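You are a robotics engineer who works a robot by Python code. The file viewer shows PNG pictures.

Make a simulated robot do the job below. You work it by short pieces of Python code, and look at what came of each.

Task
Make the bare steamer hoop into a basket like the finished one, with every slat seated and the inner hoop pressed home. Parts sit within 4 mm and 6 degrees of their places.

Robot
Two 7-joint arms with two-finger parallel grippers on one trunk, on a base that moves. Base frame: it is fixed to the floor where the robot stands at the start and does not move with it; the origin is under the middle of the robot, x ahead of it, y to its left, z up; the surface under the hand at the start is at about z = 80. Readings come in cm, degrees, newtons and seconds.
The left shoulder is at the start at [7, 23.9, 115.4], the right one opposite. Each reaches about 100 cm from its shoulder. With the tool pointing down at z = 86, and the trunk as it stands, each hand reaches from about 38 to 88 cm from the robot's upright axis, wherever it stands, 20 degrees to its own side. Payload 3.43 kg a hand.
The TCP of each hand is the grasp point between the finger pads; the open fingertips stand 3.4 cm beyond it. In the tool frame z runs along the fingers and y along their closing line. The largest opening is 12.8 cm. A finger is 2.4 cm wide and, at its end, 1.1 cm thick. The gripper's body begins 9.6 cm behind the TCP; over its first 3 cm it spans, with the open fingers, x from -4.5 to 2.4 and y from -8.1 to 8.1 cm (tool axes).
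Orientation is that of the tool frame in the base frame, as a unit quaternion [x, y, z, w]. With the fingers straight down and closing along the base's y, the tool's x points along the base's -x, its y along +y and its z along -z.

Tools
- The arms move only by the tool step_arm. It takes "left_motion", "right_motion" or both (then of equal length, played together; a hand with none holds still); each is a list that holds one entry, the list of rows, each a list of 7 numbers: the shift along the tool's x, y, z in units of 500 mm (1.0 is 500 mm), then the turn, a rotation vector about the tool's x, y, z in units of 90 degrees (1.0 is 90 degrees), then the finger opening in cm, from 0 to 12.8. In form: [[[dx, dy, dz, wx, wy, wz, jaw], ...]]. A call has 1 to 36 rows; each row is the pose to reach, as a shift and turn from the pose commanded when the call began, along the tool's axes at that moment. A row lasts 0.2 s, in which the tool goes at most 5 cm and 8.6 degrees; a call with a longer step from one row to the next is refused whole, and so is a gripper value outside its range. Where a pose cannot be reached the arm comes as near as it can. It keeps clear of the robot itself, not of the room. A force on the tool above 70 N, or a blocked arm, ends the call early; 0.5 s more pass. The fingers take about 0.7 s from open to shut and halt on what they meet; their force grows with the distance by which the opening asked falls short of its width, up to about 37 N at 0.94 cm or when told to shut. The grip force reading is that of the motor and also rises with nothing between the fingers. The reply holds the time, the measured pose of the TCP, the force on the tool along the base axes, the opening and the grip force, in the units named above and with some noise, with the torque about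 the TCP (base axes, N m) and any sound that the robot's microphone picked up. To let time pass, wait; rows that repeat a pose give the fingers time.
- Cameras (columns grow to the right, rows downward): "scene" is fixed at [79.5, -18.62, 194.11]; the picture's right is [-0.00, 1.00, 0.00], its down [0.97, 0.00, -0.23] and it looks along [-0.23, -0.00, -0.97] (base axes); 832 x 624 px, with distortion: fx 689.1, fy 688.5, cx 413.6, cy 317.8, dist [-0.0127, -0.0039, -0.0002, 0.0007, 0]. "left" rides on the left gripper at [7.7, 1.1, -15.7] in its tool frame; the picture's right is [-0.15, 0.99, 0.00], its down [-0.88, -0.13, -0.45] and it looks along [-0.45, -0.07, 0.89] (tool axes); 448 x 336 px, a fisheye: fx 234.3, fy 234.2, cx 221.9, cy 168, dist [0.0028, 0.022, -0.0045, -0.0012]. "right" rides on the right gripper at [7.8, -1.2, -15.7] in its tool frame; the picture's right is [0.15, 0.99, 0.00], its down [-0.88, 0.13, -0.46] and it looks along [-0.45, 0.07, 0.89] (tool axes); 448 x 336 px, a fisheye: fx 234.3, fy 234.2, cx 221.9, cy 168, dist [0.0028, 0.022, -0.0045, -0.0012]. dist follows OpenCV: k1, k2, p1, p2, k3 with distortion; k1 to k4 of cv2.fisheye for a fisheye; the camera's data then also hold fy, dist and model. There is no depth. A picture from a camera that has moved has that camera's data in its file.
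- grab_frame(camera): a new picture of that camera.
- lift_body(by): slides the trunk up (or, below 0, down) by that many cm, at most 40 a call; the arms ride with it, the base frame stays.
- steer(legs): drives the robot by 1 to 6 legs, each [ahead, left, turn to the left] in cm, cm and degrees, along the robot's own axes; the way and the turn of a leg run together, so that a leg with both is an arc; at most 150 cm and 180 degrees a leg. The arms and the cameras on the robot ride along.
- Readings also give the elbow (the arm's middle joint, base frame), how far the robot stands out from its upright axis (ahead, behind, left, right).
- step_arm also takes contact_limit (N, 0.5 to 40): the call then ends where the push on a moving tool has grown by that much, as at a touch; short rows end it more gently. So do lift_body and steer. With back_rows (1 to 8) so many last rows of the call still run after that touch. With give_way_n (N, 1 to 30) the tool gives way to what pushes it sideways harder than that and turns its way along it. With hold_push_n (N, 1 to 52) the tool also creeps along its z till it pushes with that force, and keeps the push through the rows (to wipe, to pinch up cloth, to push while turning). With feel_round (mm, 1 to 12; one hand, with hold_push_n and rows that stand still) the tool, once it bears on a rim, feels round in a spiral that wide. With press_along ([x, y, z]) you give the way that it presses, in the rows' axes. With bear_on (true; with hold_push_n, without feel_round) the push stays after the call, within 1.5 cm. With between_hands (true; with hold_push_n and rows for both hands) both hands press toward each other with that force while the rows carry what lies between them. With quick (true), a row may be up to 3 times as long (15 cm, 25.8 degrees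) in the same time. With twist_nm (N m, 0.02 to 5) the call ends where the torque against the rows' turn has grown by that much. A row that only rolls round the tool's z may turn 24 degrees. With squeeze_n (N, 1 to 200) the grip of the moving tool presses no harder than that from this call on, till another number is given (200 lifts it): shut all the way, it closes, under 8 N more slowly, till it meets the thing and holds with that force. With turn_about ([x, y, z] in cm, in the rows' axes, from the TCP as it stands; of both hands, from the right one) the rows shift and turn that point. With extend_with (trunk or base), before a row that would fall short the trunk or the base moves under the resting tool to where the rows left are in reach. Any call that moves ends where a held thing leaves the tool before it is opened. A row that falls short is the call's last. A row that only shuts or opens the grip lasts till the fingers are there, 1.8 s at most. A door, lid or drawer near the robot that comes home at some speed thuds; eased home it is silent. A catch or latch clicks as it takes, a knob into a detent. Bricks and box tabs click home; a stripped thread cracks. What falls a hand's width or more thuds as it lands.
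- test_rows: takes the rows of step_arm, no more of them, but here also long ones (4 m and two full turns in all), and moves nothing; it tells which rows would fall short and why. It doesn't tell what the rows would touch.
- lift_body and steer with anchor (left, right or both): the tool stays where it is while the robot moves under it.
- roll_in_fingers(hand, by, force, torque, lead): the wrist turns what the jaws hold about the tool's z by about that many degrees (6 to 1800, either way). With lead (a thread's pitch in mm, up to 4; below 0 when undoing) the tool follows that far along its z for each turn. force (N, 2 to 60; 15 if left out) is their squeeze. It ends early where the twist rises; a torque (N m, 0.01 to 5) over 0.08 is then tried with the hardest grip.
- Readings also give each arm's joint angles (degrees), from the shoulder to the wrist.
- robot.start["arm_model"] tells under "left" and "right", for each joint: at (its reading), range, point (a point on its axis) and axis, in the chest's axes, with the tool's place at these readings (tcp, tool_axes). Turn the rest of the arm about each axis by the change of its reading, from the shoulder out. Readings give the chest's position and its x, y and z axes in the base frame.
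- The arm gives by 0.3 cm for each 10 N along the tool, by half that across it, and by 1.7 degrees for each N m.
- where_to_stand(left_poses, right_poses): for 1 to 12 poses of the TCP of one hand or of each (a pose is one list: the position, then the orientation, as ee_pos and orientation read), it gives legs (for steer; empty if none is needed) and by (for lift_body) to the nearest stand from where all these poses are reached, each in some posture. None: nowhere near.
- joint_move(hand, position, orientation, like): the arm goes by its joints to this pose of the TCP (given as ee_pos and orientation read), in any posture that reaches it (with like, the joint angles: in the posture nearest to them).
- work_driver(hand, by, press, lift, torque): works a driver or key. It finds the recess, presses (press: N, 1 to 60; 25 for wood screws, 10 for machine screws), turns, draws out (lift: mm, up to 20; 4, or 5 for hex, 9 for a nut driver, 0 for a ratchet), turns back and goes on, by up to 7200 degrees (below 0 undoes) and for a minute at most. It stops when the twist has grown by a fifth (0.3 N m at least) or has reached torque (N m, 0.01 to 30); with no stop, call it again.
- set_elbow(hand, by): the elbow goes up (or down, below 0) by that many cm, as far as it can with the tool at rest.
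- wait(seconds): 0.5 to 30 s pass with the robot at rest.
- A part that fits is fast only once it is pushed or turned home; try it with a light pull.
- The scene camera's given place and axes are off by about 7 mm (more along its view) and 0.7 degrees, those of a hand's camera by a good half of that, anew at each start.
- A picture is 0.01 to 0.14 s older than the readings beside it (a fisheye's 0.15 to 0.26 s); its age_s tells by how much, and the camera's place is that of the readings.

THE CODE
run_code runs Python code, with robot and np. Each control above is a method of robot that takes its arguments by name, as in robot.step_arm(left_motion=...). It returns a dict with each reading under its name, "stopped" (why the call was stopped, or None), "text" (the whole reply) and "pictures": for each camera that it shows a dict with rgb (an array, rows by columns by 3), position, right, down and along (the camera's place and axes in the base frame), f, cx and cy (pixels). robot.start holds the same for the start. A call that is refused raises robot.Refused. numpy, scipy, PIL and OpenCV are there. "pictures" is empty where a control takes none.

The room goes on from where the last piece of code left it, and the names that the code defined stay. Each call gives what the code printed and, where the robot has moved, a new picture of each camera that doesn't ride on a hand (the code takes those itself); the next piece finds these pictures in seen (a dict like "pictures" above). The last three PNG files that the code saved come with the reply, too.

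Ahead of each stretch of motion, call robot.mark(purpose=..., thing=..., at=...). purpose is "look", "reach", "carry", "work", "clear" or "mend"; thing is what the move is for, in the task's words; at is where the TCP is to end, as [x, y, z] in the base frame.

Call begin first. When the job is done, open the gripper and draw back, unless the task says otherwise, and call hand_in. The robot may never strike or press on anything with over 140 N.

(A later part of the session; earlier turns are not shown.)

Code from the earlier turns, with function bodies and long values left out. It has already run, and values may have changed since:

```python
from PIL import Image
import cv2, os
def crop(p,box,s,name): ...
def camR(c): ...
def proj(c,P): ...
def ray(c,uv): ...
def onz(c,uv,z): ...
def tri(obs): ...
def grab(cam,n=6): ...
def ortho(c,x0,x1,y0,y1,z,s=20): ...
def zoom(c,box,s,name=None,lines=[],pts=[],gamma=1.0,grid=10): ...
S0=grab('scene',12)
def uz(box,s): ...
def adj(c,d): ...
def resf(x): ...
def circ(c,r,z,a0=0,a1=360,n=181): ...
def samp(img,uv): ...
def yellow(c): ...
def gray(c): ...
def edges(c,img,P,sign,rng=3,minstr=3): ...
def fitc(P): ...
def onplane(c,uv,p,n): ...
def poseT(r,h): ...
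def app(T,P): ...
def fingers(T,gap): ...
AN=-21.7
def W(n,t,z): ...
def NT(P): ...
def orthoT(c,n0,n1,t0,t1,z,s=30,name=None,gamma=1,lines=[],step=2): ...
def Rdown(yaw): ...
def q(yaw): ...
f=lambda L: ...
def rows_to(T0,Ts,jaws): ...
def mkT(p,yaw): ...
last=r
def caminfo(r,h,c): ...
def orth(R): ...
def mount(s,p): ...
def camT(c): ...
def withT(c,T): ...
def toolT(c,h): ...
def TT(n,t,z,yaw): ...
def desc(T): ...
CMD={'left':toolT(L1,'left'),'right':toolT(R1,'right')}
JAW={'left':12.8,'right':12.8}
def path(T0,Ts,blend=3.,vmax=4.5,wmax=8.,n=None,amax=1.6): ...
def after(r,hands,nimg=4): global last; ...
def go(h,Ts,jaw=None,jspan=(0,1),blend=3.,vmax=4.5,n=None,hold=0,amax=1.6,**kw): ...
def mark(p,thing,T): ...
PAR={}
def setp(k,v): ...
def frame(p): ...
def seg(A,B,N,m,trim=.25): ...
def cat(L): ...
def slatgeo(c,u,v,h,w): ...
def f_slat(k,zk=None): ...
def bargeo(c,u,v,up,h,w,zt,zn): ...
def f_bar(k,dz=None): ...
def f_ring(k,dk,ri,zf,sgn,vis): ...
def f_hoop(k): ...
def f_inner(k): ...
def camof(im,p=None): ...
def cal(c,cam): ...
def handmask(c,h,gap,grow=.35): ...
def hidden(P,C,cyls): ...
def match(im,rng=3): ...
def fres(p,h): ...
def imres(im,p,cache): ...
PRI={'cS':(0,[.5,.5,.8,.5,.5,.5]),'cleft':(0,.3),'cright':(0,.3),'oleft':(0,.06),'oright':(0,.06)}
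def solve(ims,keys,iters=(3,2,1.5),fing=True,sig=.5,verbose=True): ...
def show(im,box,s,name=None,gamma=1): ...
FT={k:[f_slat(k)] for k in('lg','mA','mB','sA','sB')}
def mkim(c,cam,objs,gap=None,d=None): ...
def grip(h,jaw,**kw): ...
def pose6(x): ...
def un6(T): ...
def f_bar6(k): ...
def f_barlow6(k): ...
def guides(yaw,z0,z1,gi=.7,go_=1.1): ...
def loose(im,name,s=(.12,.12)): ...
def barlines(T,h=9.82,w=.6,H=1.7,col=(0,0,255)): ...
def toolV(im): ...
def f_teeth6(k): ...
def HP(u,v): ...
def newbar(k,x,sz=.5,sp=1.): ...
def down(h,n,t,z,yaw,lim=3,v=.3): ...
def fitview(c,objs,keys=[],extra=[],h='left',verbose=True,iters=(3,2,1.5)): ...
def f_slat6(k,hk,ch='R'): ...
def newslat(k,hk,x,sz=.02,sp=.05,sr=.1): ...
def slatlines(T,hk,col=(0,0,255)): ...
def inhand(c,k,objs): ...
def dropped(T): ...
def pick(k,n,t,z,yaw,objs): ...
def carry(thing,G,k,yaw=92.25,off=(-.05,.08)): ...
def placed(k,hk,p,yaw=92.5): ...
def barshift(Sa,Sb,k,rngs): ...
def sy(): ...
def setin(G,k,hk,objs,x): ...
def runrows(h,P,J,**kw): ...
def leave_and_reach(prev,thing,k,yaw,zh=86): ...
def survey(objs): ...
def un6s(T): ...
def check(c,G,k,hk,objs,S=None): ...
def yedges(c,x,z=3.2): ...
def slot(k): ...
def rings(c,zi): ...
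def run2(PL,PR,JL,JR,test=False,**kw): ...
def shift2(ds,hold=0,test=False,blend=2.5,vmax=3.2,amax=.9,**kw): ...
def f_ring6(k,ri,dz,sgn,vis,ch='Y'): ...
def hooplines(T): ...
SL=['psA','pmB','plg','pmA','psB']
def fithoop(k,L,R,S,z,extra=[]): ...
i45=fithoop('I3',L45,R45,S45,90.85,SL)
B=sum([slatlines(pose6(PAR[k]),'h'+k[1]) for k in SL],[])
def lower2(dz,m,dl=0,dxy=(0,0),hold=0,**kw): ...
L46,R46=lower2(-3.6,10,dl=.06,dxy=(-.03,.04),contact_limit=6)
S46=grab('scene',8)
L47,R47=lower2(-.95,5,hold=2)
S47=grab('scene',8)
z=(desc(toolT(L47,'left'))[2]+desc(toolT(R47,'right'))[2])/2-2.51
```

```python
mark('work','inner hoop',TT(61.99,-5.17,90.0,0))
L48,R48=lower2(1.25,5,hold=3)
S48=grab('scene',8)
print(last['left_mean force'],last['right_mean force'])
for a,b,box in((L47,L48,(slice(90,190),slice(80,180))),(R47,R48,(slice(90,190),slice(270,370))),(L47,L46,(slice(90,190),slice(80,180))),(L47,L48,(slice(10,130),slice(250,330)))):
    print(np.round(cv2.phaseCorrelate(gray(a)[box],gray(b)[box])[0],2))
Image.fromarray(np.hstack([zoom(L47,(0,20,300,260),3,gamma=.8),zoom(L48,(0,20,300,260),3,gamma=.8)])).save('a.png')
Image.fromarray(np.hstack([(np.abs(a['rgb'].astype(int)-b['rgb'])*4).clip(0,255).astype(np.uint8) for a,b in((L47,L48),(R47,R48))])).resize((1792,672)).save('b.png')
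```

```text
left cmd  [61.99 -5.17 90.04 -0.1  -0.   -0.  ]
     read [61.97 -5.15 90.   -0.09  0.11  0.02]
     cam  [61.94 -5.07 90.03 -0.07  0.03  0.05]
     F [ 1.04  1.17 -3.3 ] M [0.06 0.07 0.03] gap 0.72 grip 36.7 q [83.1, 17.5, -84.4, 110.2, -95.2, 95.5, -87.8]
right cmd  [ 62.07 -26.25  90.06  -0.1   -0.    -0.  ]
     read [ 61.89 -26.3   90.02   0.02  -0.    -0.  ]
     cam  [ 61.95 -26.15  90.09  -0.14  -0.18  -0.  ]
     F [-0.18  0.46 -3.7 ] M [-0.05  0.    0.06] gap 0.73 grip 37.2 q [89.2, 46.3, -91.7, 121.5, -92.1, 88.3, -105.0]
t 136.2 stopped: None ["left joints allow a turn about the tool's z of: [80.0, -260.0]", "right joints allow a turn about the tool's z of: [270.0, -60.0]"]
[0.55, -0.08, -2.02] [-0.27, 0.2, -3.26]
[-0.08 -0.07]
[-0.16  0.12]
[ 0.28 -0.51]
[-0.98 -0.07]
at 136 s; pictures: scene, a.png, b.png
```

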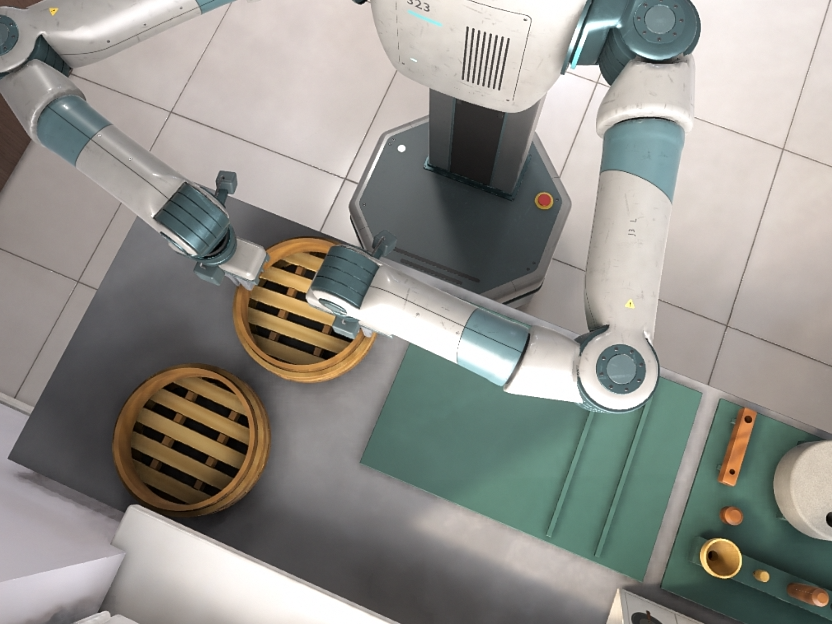

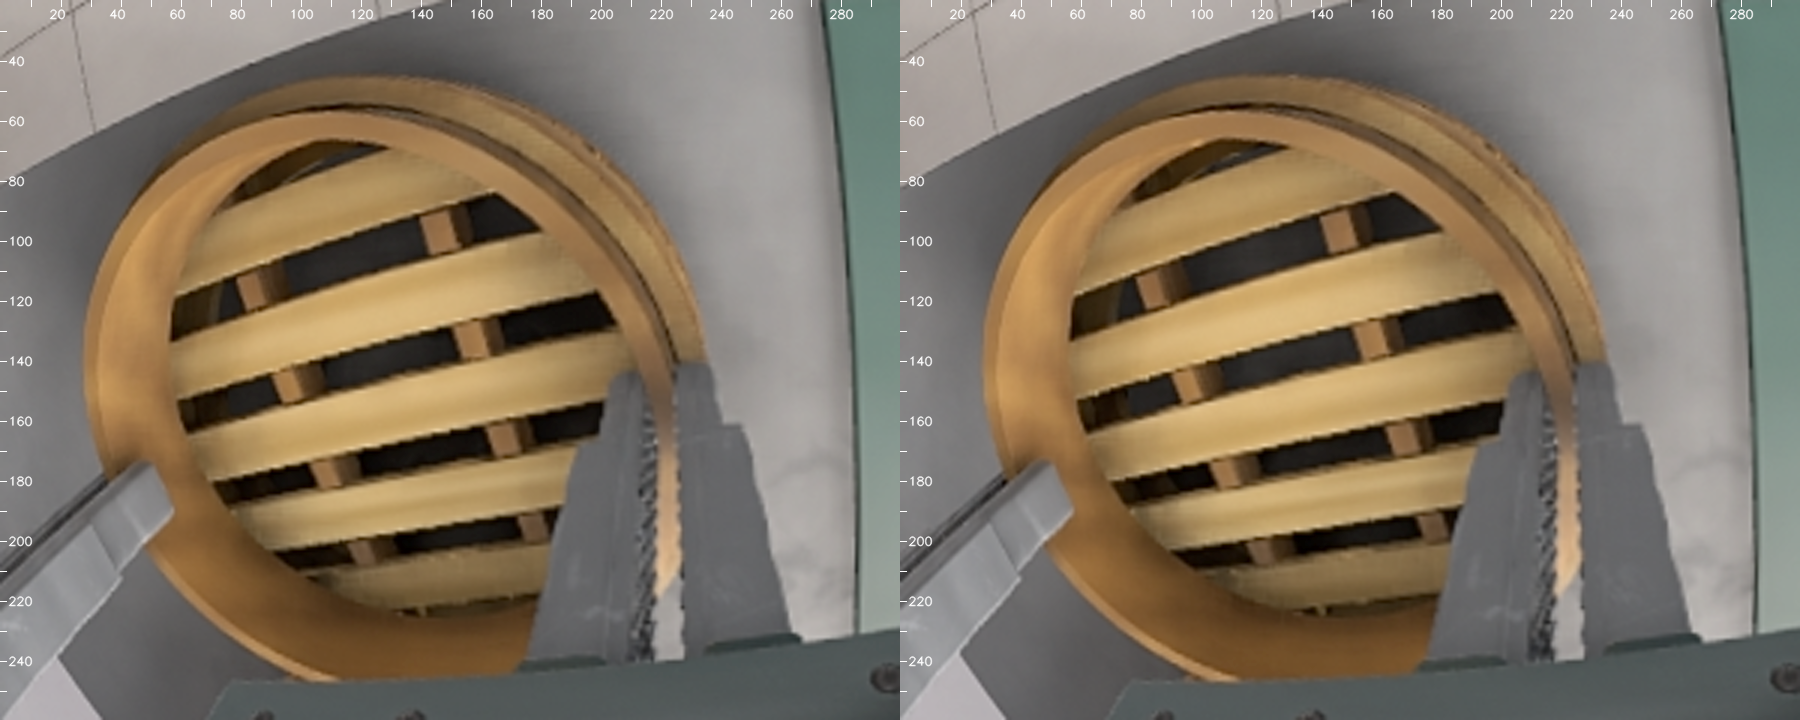

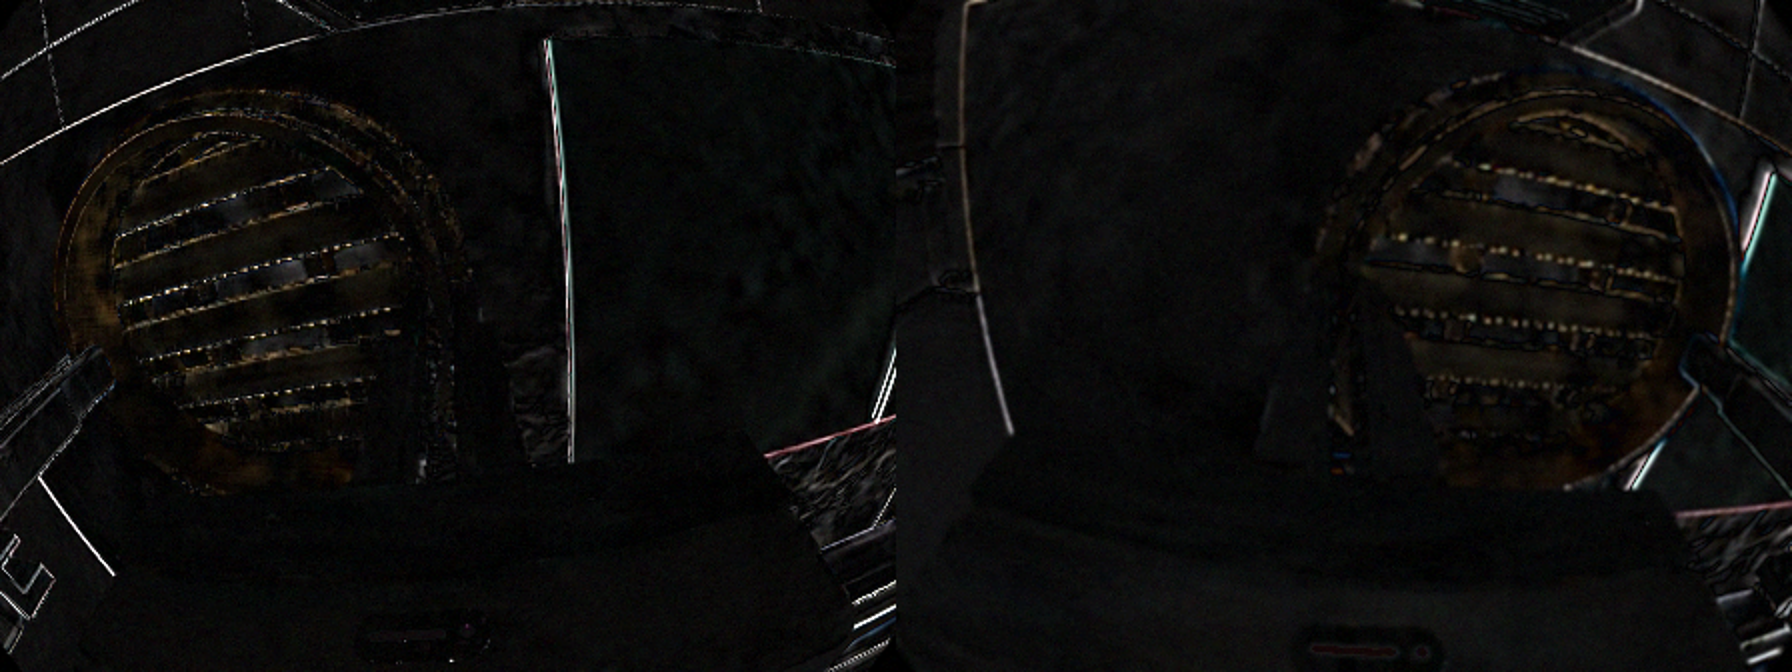

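```python
mark('carry','basket',TT(61.99,-5.17,89.5,0))
lower2(-.52,3)
assert last['left_wrist_force'][2]+last['right_wrist_force'][2]>-3.5
dl=desc(CMD['left']);dr=desc(CMD['right'])
mark('clear','basket',TT(58,7,102,0))
PL=[CMD['left']]*2+path(CMD['left'],[TT(dl[0],dl[1],94.5,0),TT(58,7,102,0)],2,amax=1.,n=10)
PR=[CMD['right']]*2+path(CMD['right'],[TT(dr[0],dr[1],94.5,0),TT(58,-36,102,0)],2,amax=1.,n=10)
J=[1.5]+[3.]*11
L49,R49=run2(PL,PR,J,J)
S49=grab('scene',10)
PAR['Id'][2]=87.05;setp('I6',[62.03,-15.8,87.05,0,0]);PRI['I6']=(PAR['I6'].copy(),[9,9,1,1,1])
FT['I6']=[f_ring6('I6',0,0,1,'farback'),f_ring6('I6',1,0,-1,'back','R'),f_ring6('I6',0,0,1,'front','R')]
ims=[mkim(S49,'S',['H','I6']+SL),loose(mkim(L49,'left',['H','I6','F']+SL,3.),'e90'),loose(mkim(R49,'right',['H','I6','F']+SL,3.),'e91')]
solve(ims,['H','I6','e90','e91']+SL,fing=False,iters=(2.5,1.5,1.2))
print('slat offsets across',[round(PAR[k][0]-PAR['H'][0]-o*np.cos(np.radians(3.3)),2) for k,o in zip(SL,(-8,-4,0,4,8))])
zoom(S49,(100,220,400,530),4,'a.png',gamma=.8)
dd=np.abs(S49['rgb'].astype(int)-S0['rgb'].astype(int)).clip(0,85).astype(np.uint8)*3
Image.fromarray(dd[200:624,90:832]).resize((1484,848),Image.BICUBIC).save('b.png')
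Image.fromarray(np.hstack([zoom(L49,(0,20,224,260),3.6,gamma=.8),zoom(R49,(224,20,448,260),3.6,gamma=.8)])).save('c.png')
```

```text
left cmd  [61.99 -5.17 89.52 -0.1  -0.   -0.  ]
     read [62.03 -5.14 89.6  -0.09 -0.   -0.  ]
     cam  [61.93 -5.02 89.61 -0.03 -0.11 -0.01]
     F [0.32 1.63 2.6 ] M [ 0.08 -0.07  0.08] gap 0.72 grip 37.2 q [82.8, 17.5, -84.6, 110.0, -95.6, 95.3, -88.0]
right cmd  [ 62.07 -26.25  89.54  -0.1   -0.    -0.  ]
     read [ 62.15 -26.27  89.66   0.02  -0.13   0.09]
     cam  [ 61.91 -26.18  89.75  -0.01  -0.21   0.05]
     F [ 0.85 -3.75  0.  ] M [-0.08 -0.1   0.03] gap 0.73 grip 37.5 q [88.8, 46.2, -91.9, 121.4, -92.5, 88.1, -105.0]
t 137.2 stopped: None ["left joints allow a turn about the tool's z of: [80.0, -260.0]", "right joints allow a turn about the tool's z of: [270.0, -60.0]"]
left cmd  [ 58.   7. 102.  -0.  -0.  -0.]
     read [ 57.93   7.06 101.98  -0.09   0.13  -0.09]
     cam  [ 57.81   7.04 101.95  -0.15   0.08  -0.07]
     F [0.3  0.87 0.1 ] M [-0.02 -0.03 -0.03] gap 3.04 grip 0.2 q [95.2, 34.1, -78.6, 123.8, -78.4, 99.5, -88.9]
right cmd  [ 58. -36. 102.  -0.  -0.  -0.]
     read [ 58.01 -35.97 102.15  -0.09  -0.11  -0.02]
     cam  [ 57.91 -35.83 102.12  -0.05  -0.1   -0.03]
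     F [ 0.3   0.33 -0.7 ] M [-0.02  0.01  0.  ] gap 3.04 grip 0.1 q [100.4, 60.7, -84.7, 125.4, -77.6, 98.6, -114.4]
t 141.0 stopped: None ["left joints allow a turn about the tool's z of: [80.0, -290.0]", "right joints allow a turn about the tool's z of: [290.0, -60.0]"]
H [ 62.15 -15.55] +- [0.02 0.02]
I6 [ 62.06 -15.64  87.09   0.1    0.1 ] +- [0.02 0.02 0.05 0.17 0.15]
e90 [ 0.01  0.07  0.05 -0.01  0.04 -0.02] +- [0.06 0.07 0.06 0.09 0.1  0.09]
e91 [-0.03  0.08  0.06  0.03 -0.06  0.  ] +- [0.06 0.07 0.06 0.09 0.1  0.09]
psA [ 54.27 -16.23  82.31 272.28   0.    -0.  ] +- [0.01 0.01 0.03 0.19 0.05 0.1 ]
pmB [ 58.33 -16.11  82.31 272.49   0.     0.  ] +- [0.01 0.01 0.03 0.12 0.05 0.1 ]
plg [ 62.28 -15.9   82.31  92.68   0.    -0.01] +- [0.01 0.01 0.03 0.11 0.05 0.1 ]
pmA [ 66.23 -15.69  82.31  92.18  -0.    -0.02] +- [0.01 0.01 0.02 0.13 0.05 0.1 ]
psB [ 70.2  -15.48  82.29  91.91  -0.    -0.  ] +- [0.02 0.01 0.03 0.25 0.05 0.1 ]
rms [(274, 0.22), (270, 0.24), (247, 0.52)]
slat offsets across [np.float64(0.11), np.float64(0.17), np.float64(0.13), np.float64(0.08), np.float64(0.07)]
at 141 s; pictures: scene, a.png, b.png, c.png
```

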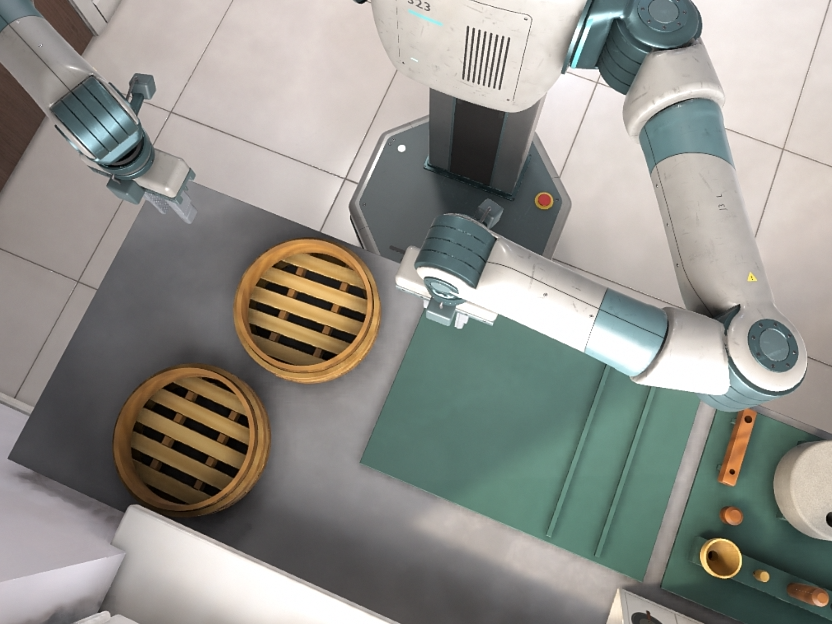

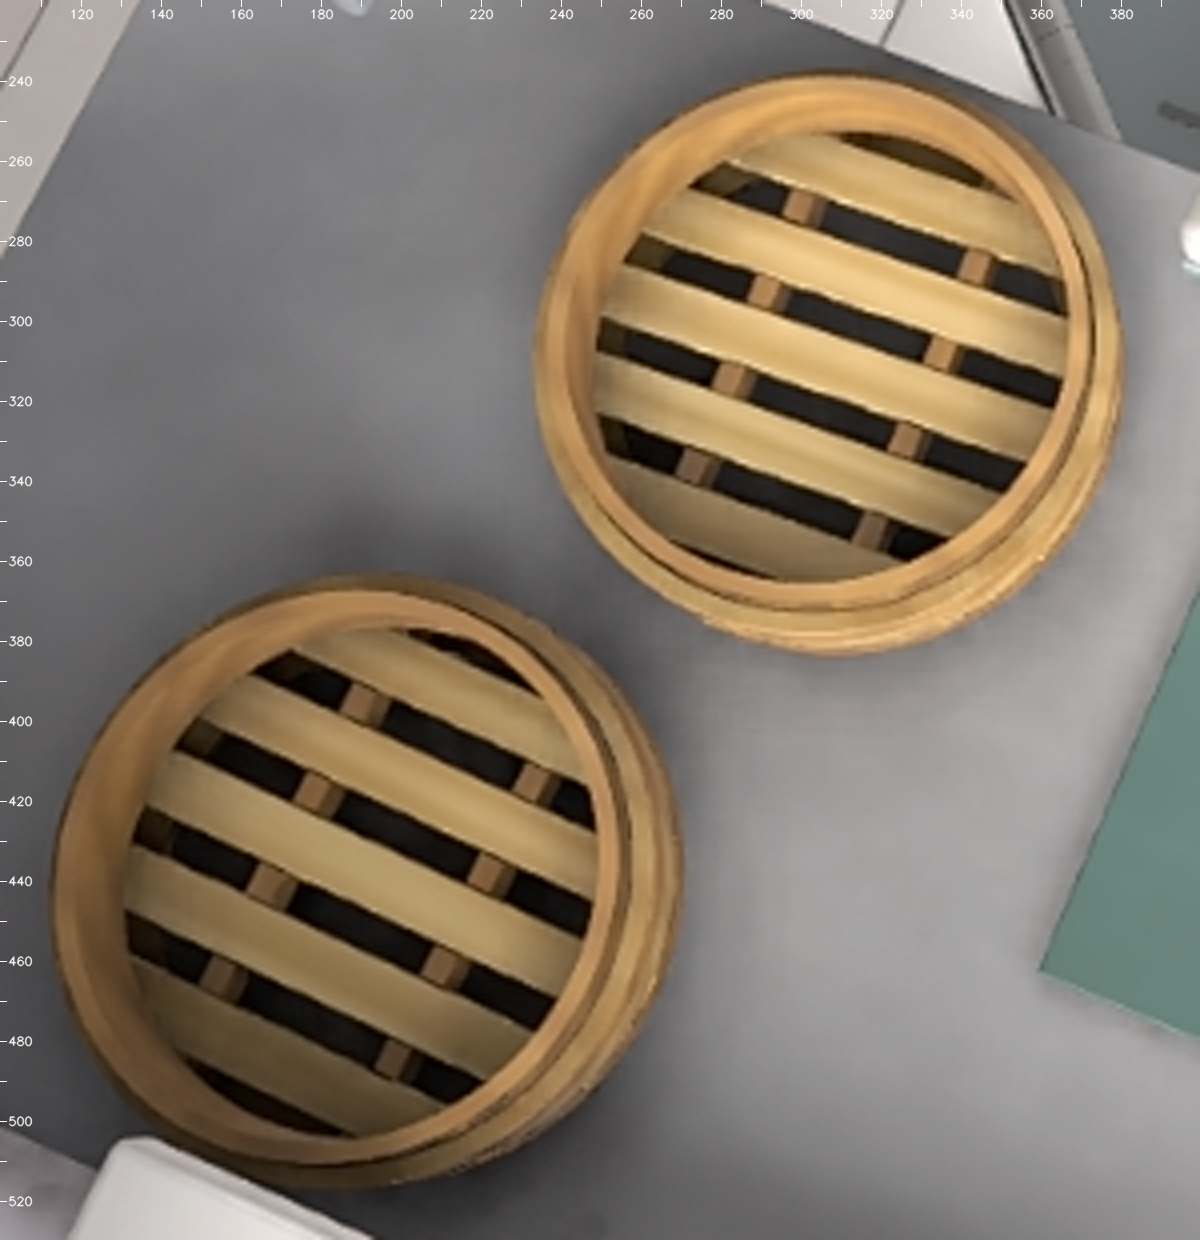

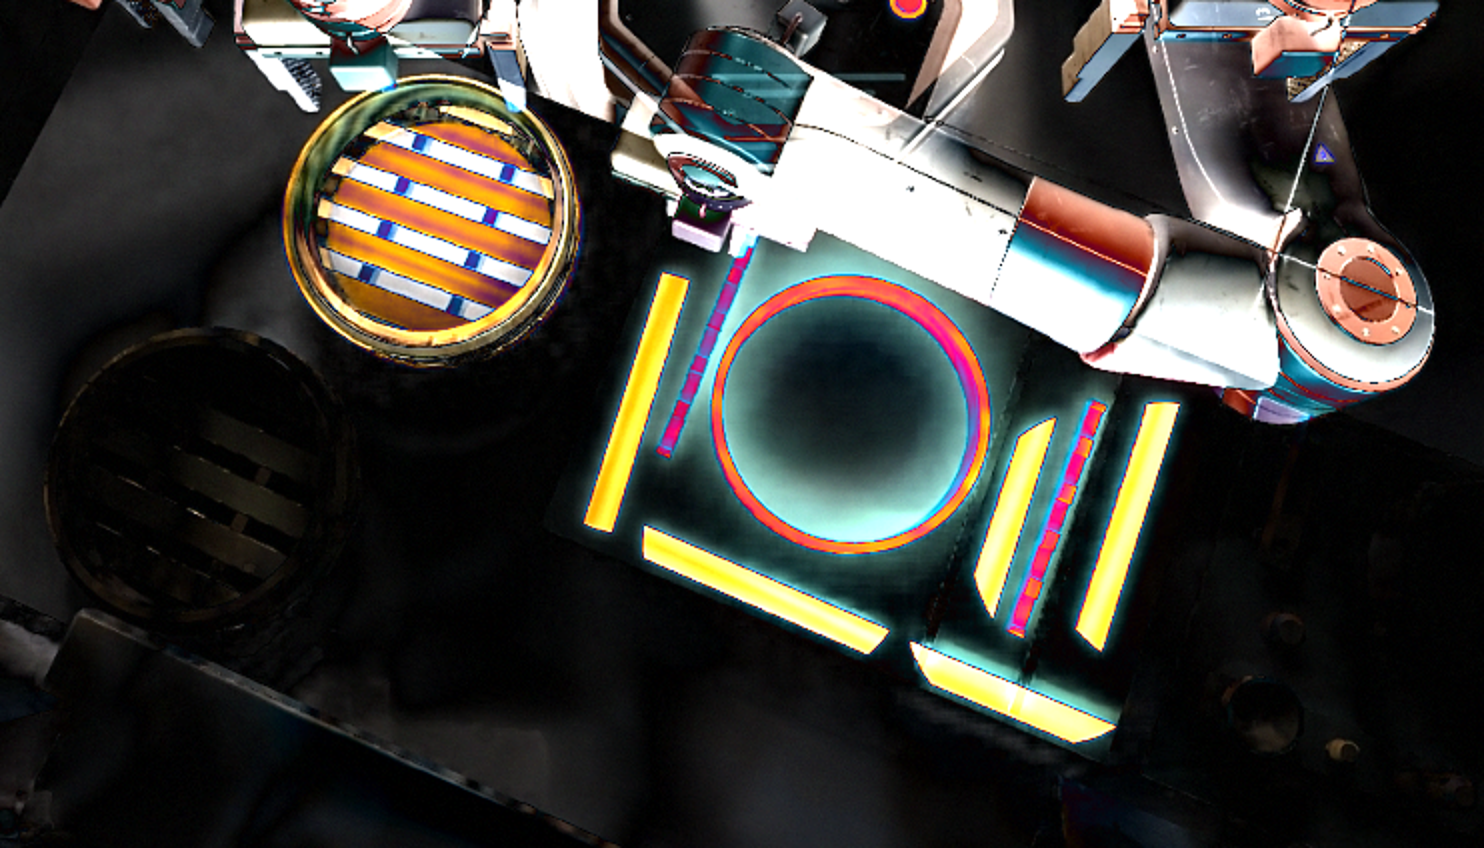

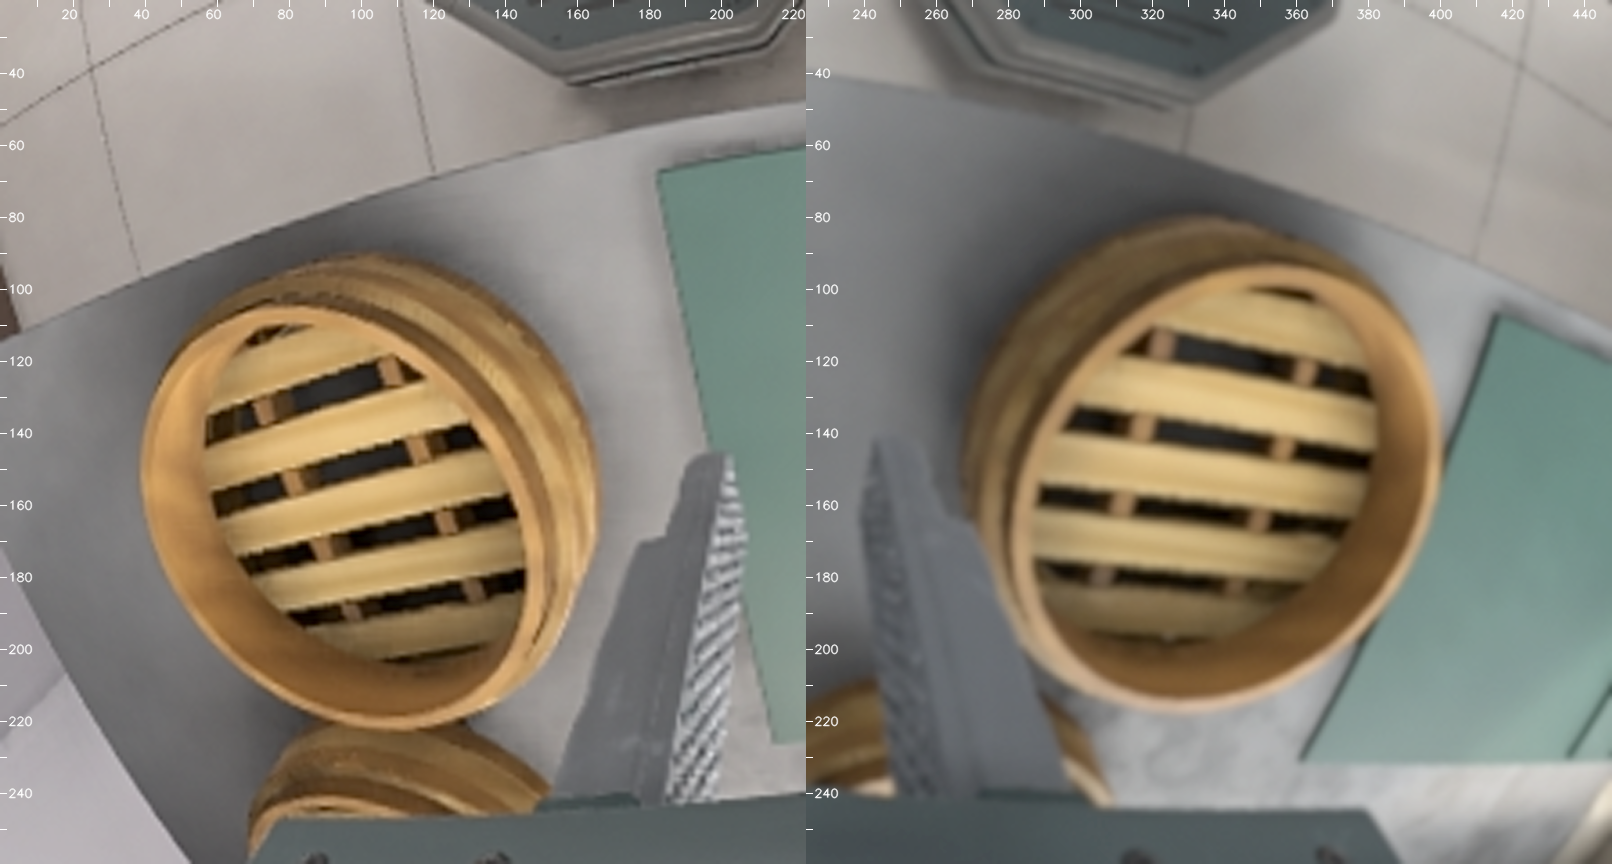

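Request:
hand_in()

```text
Handed in.
```

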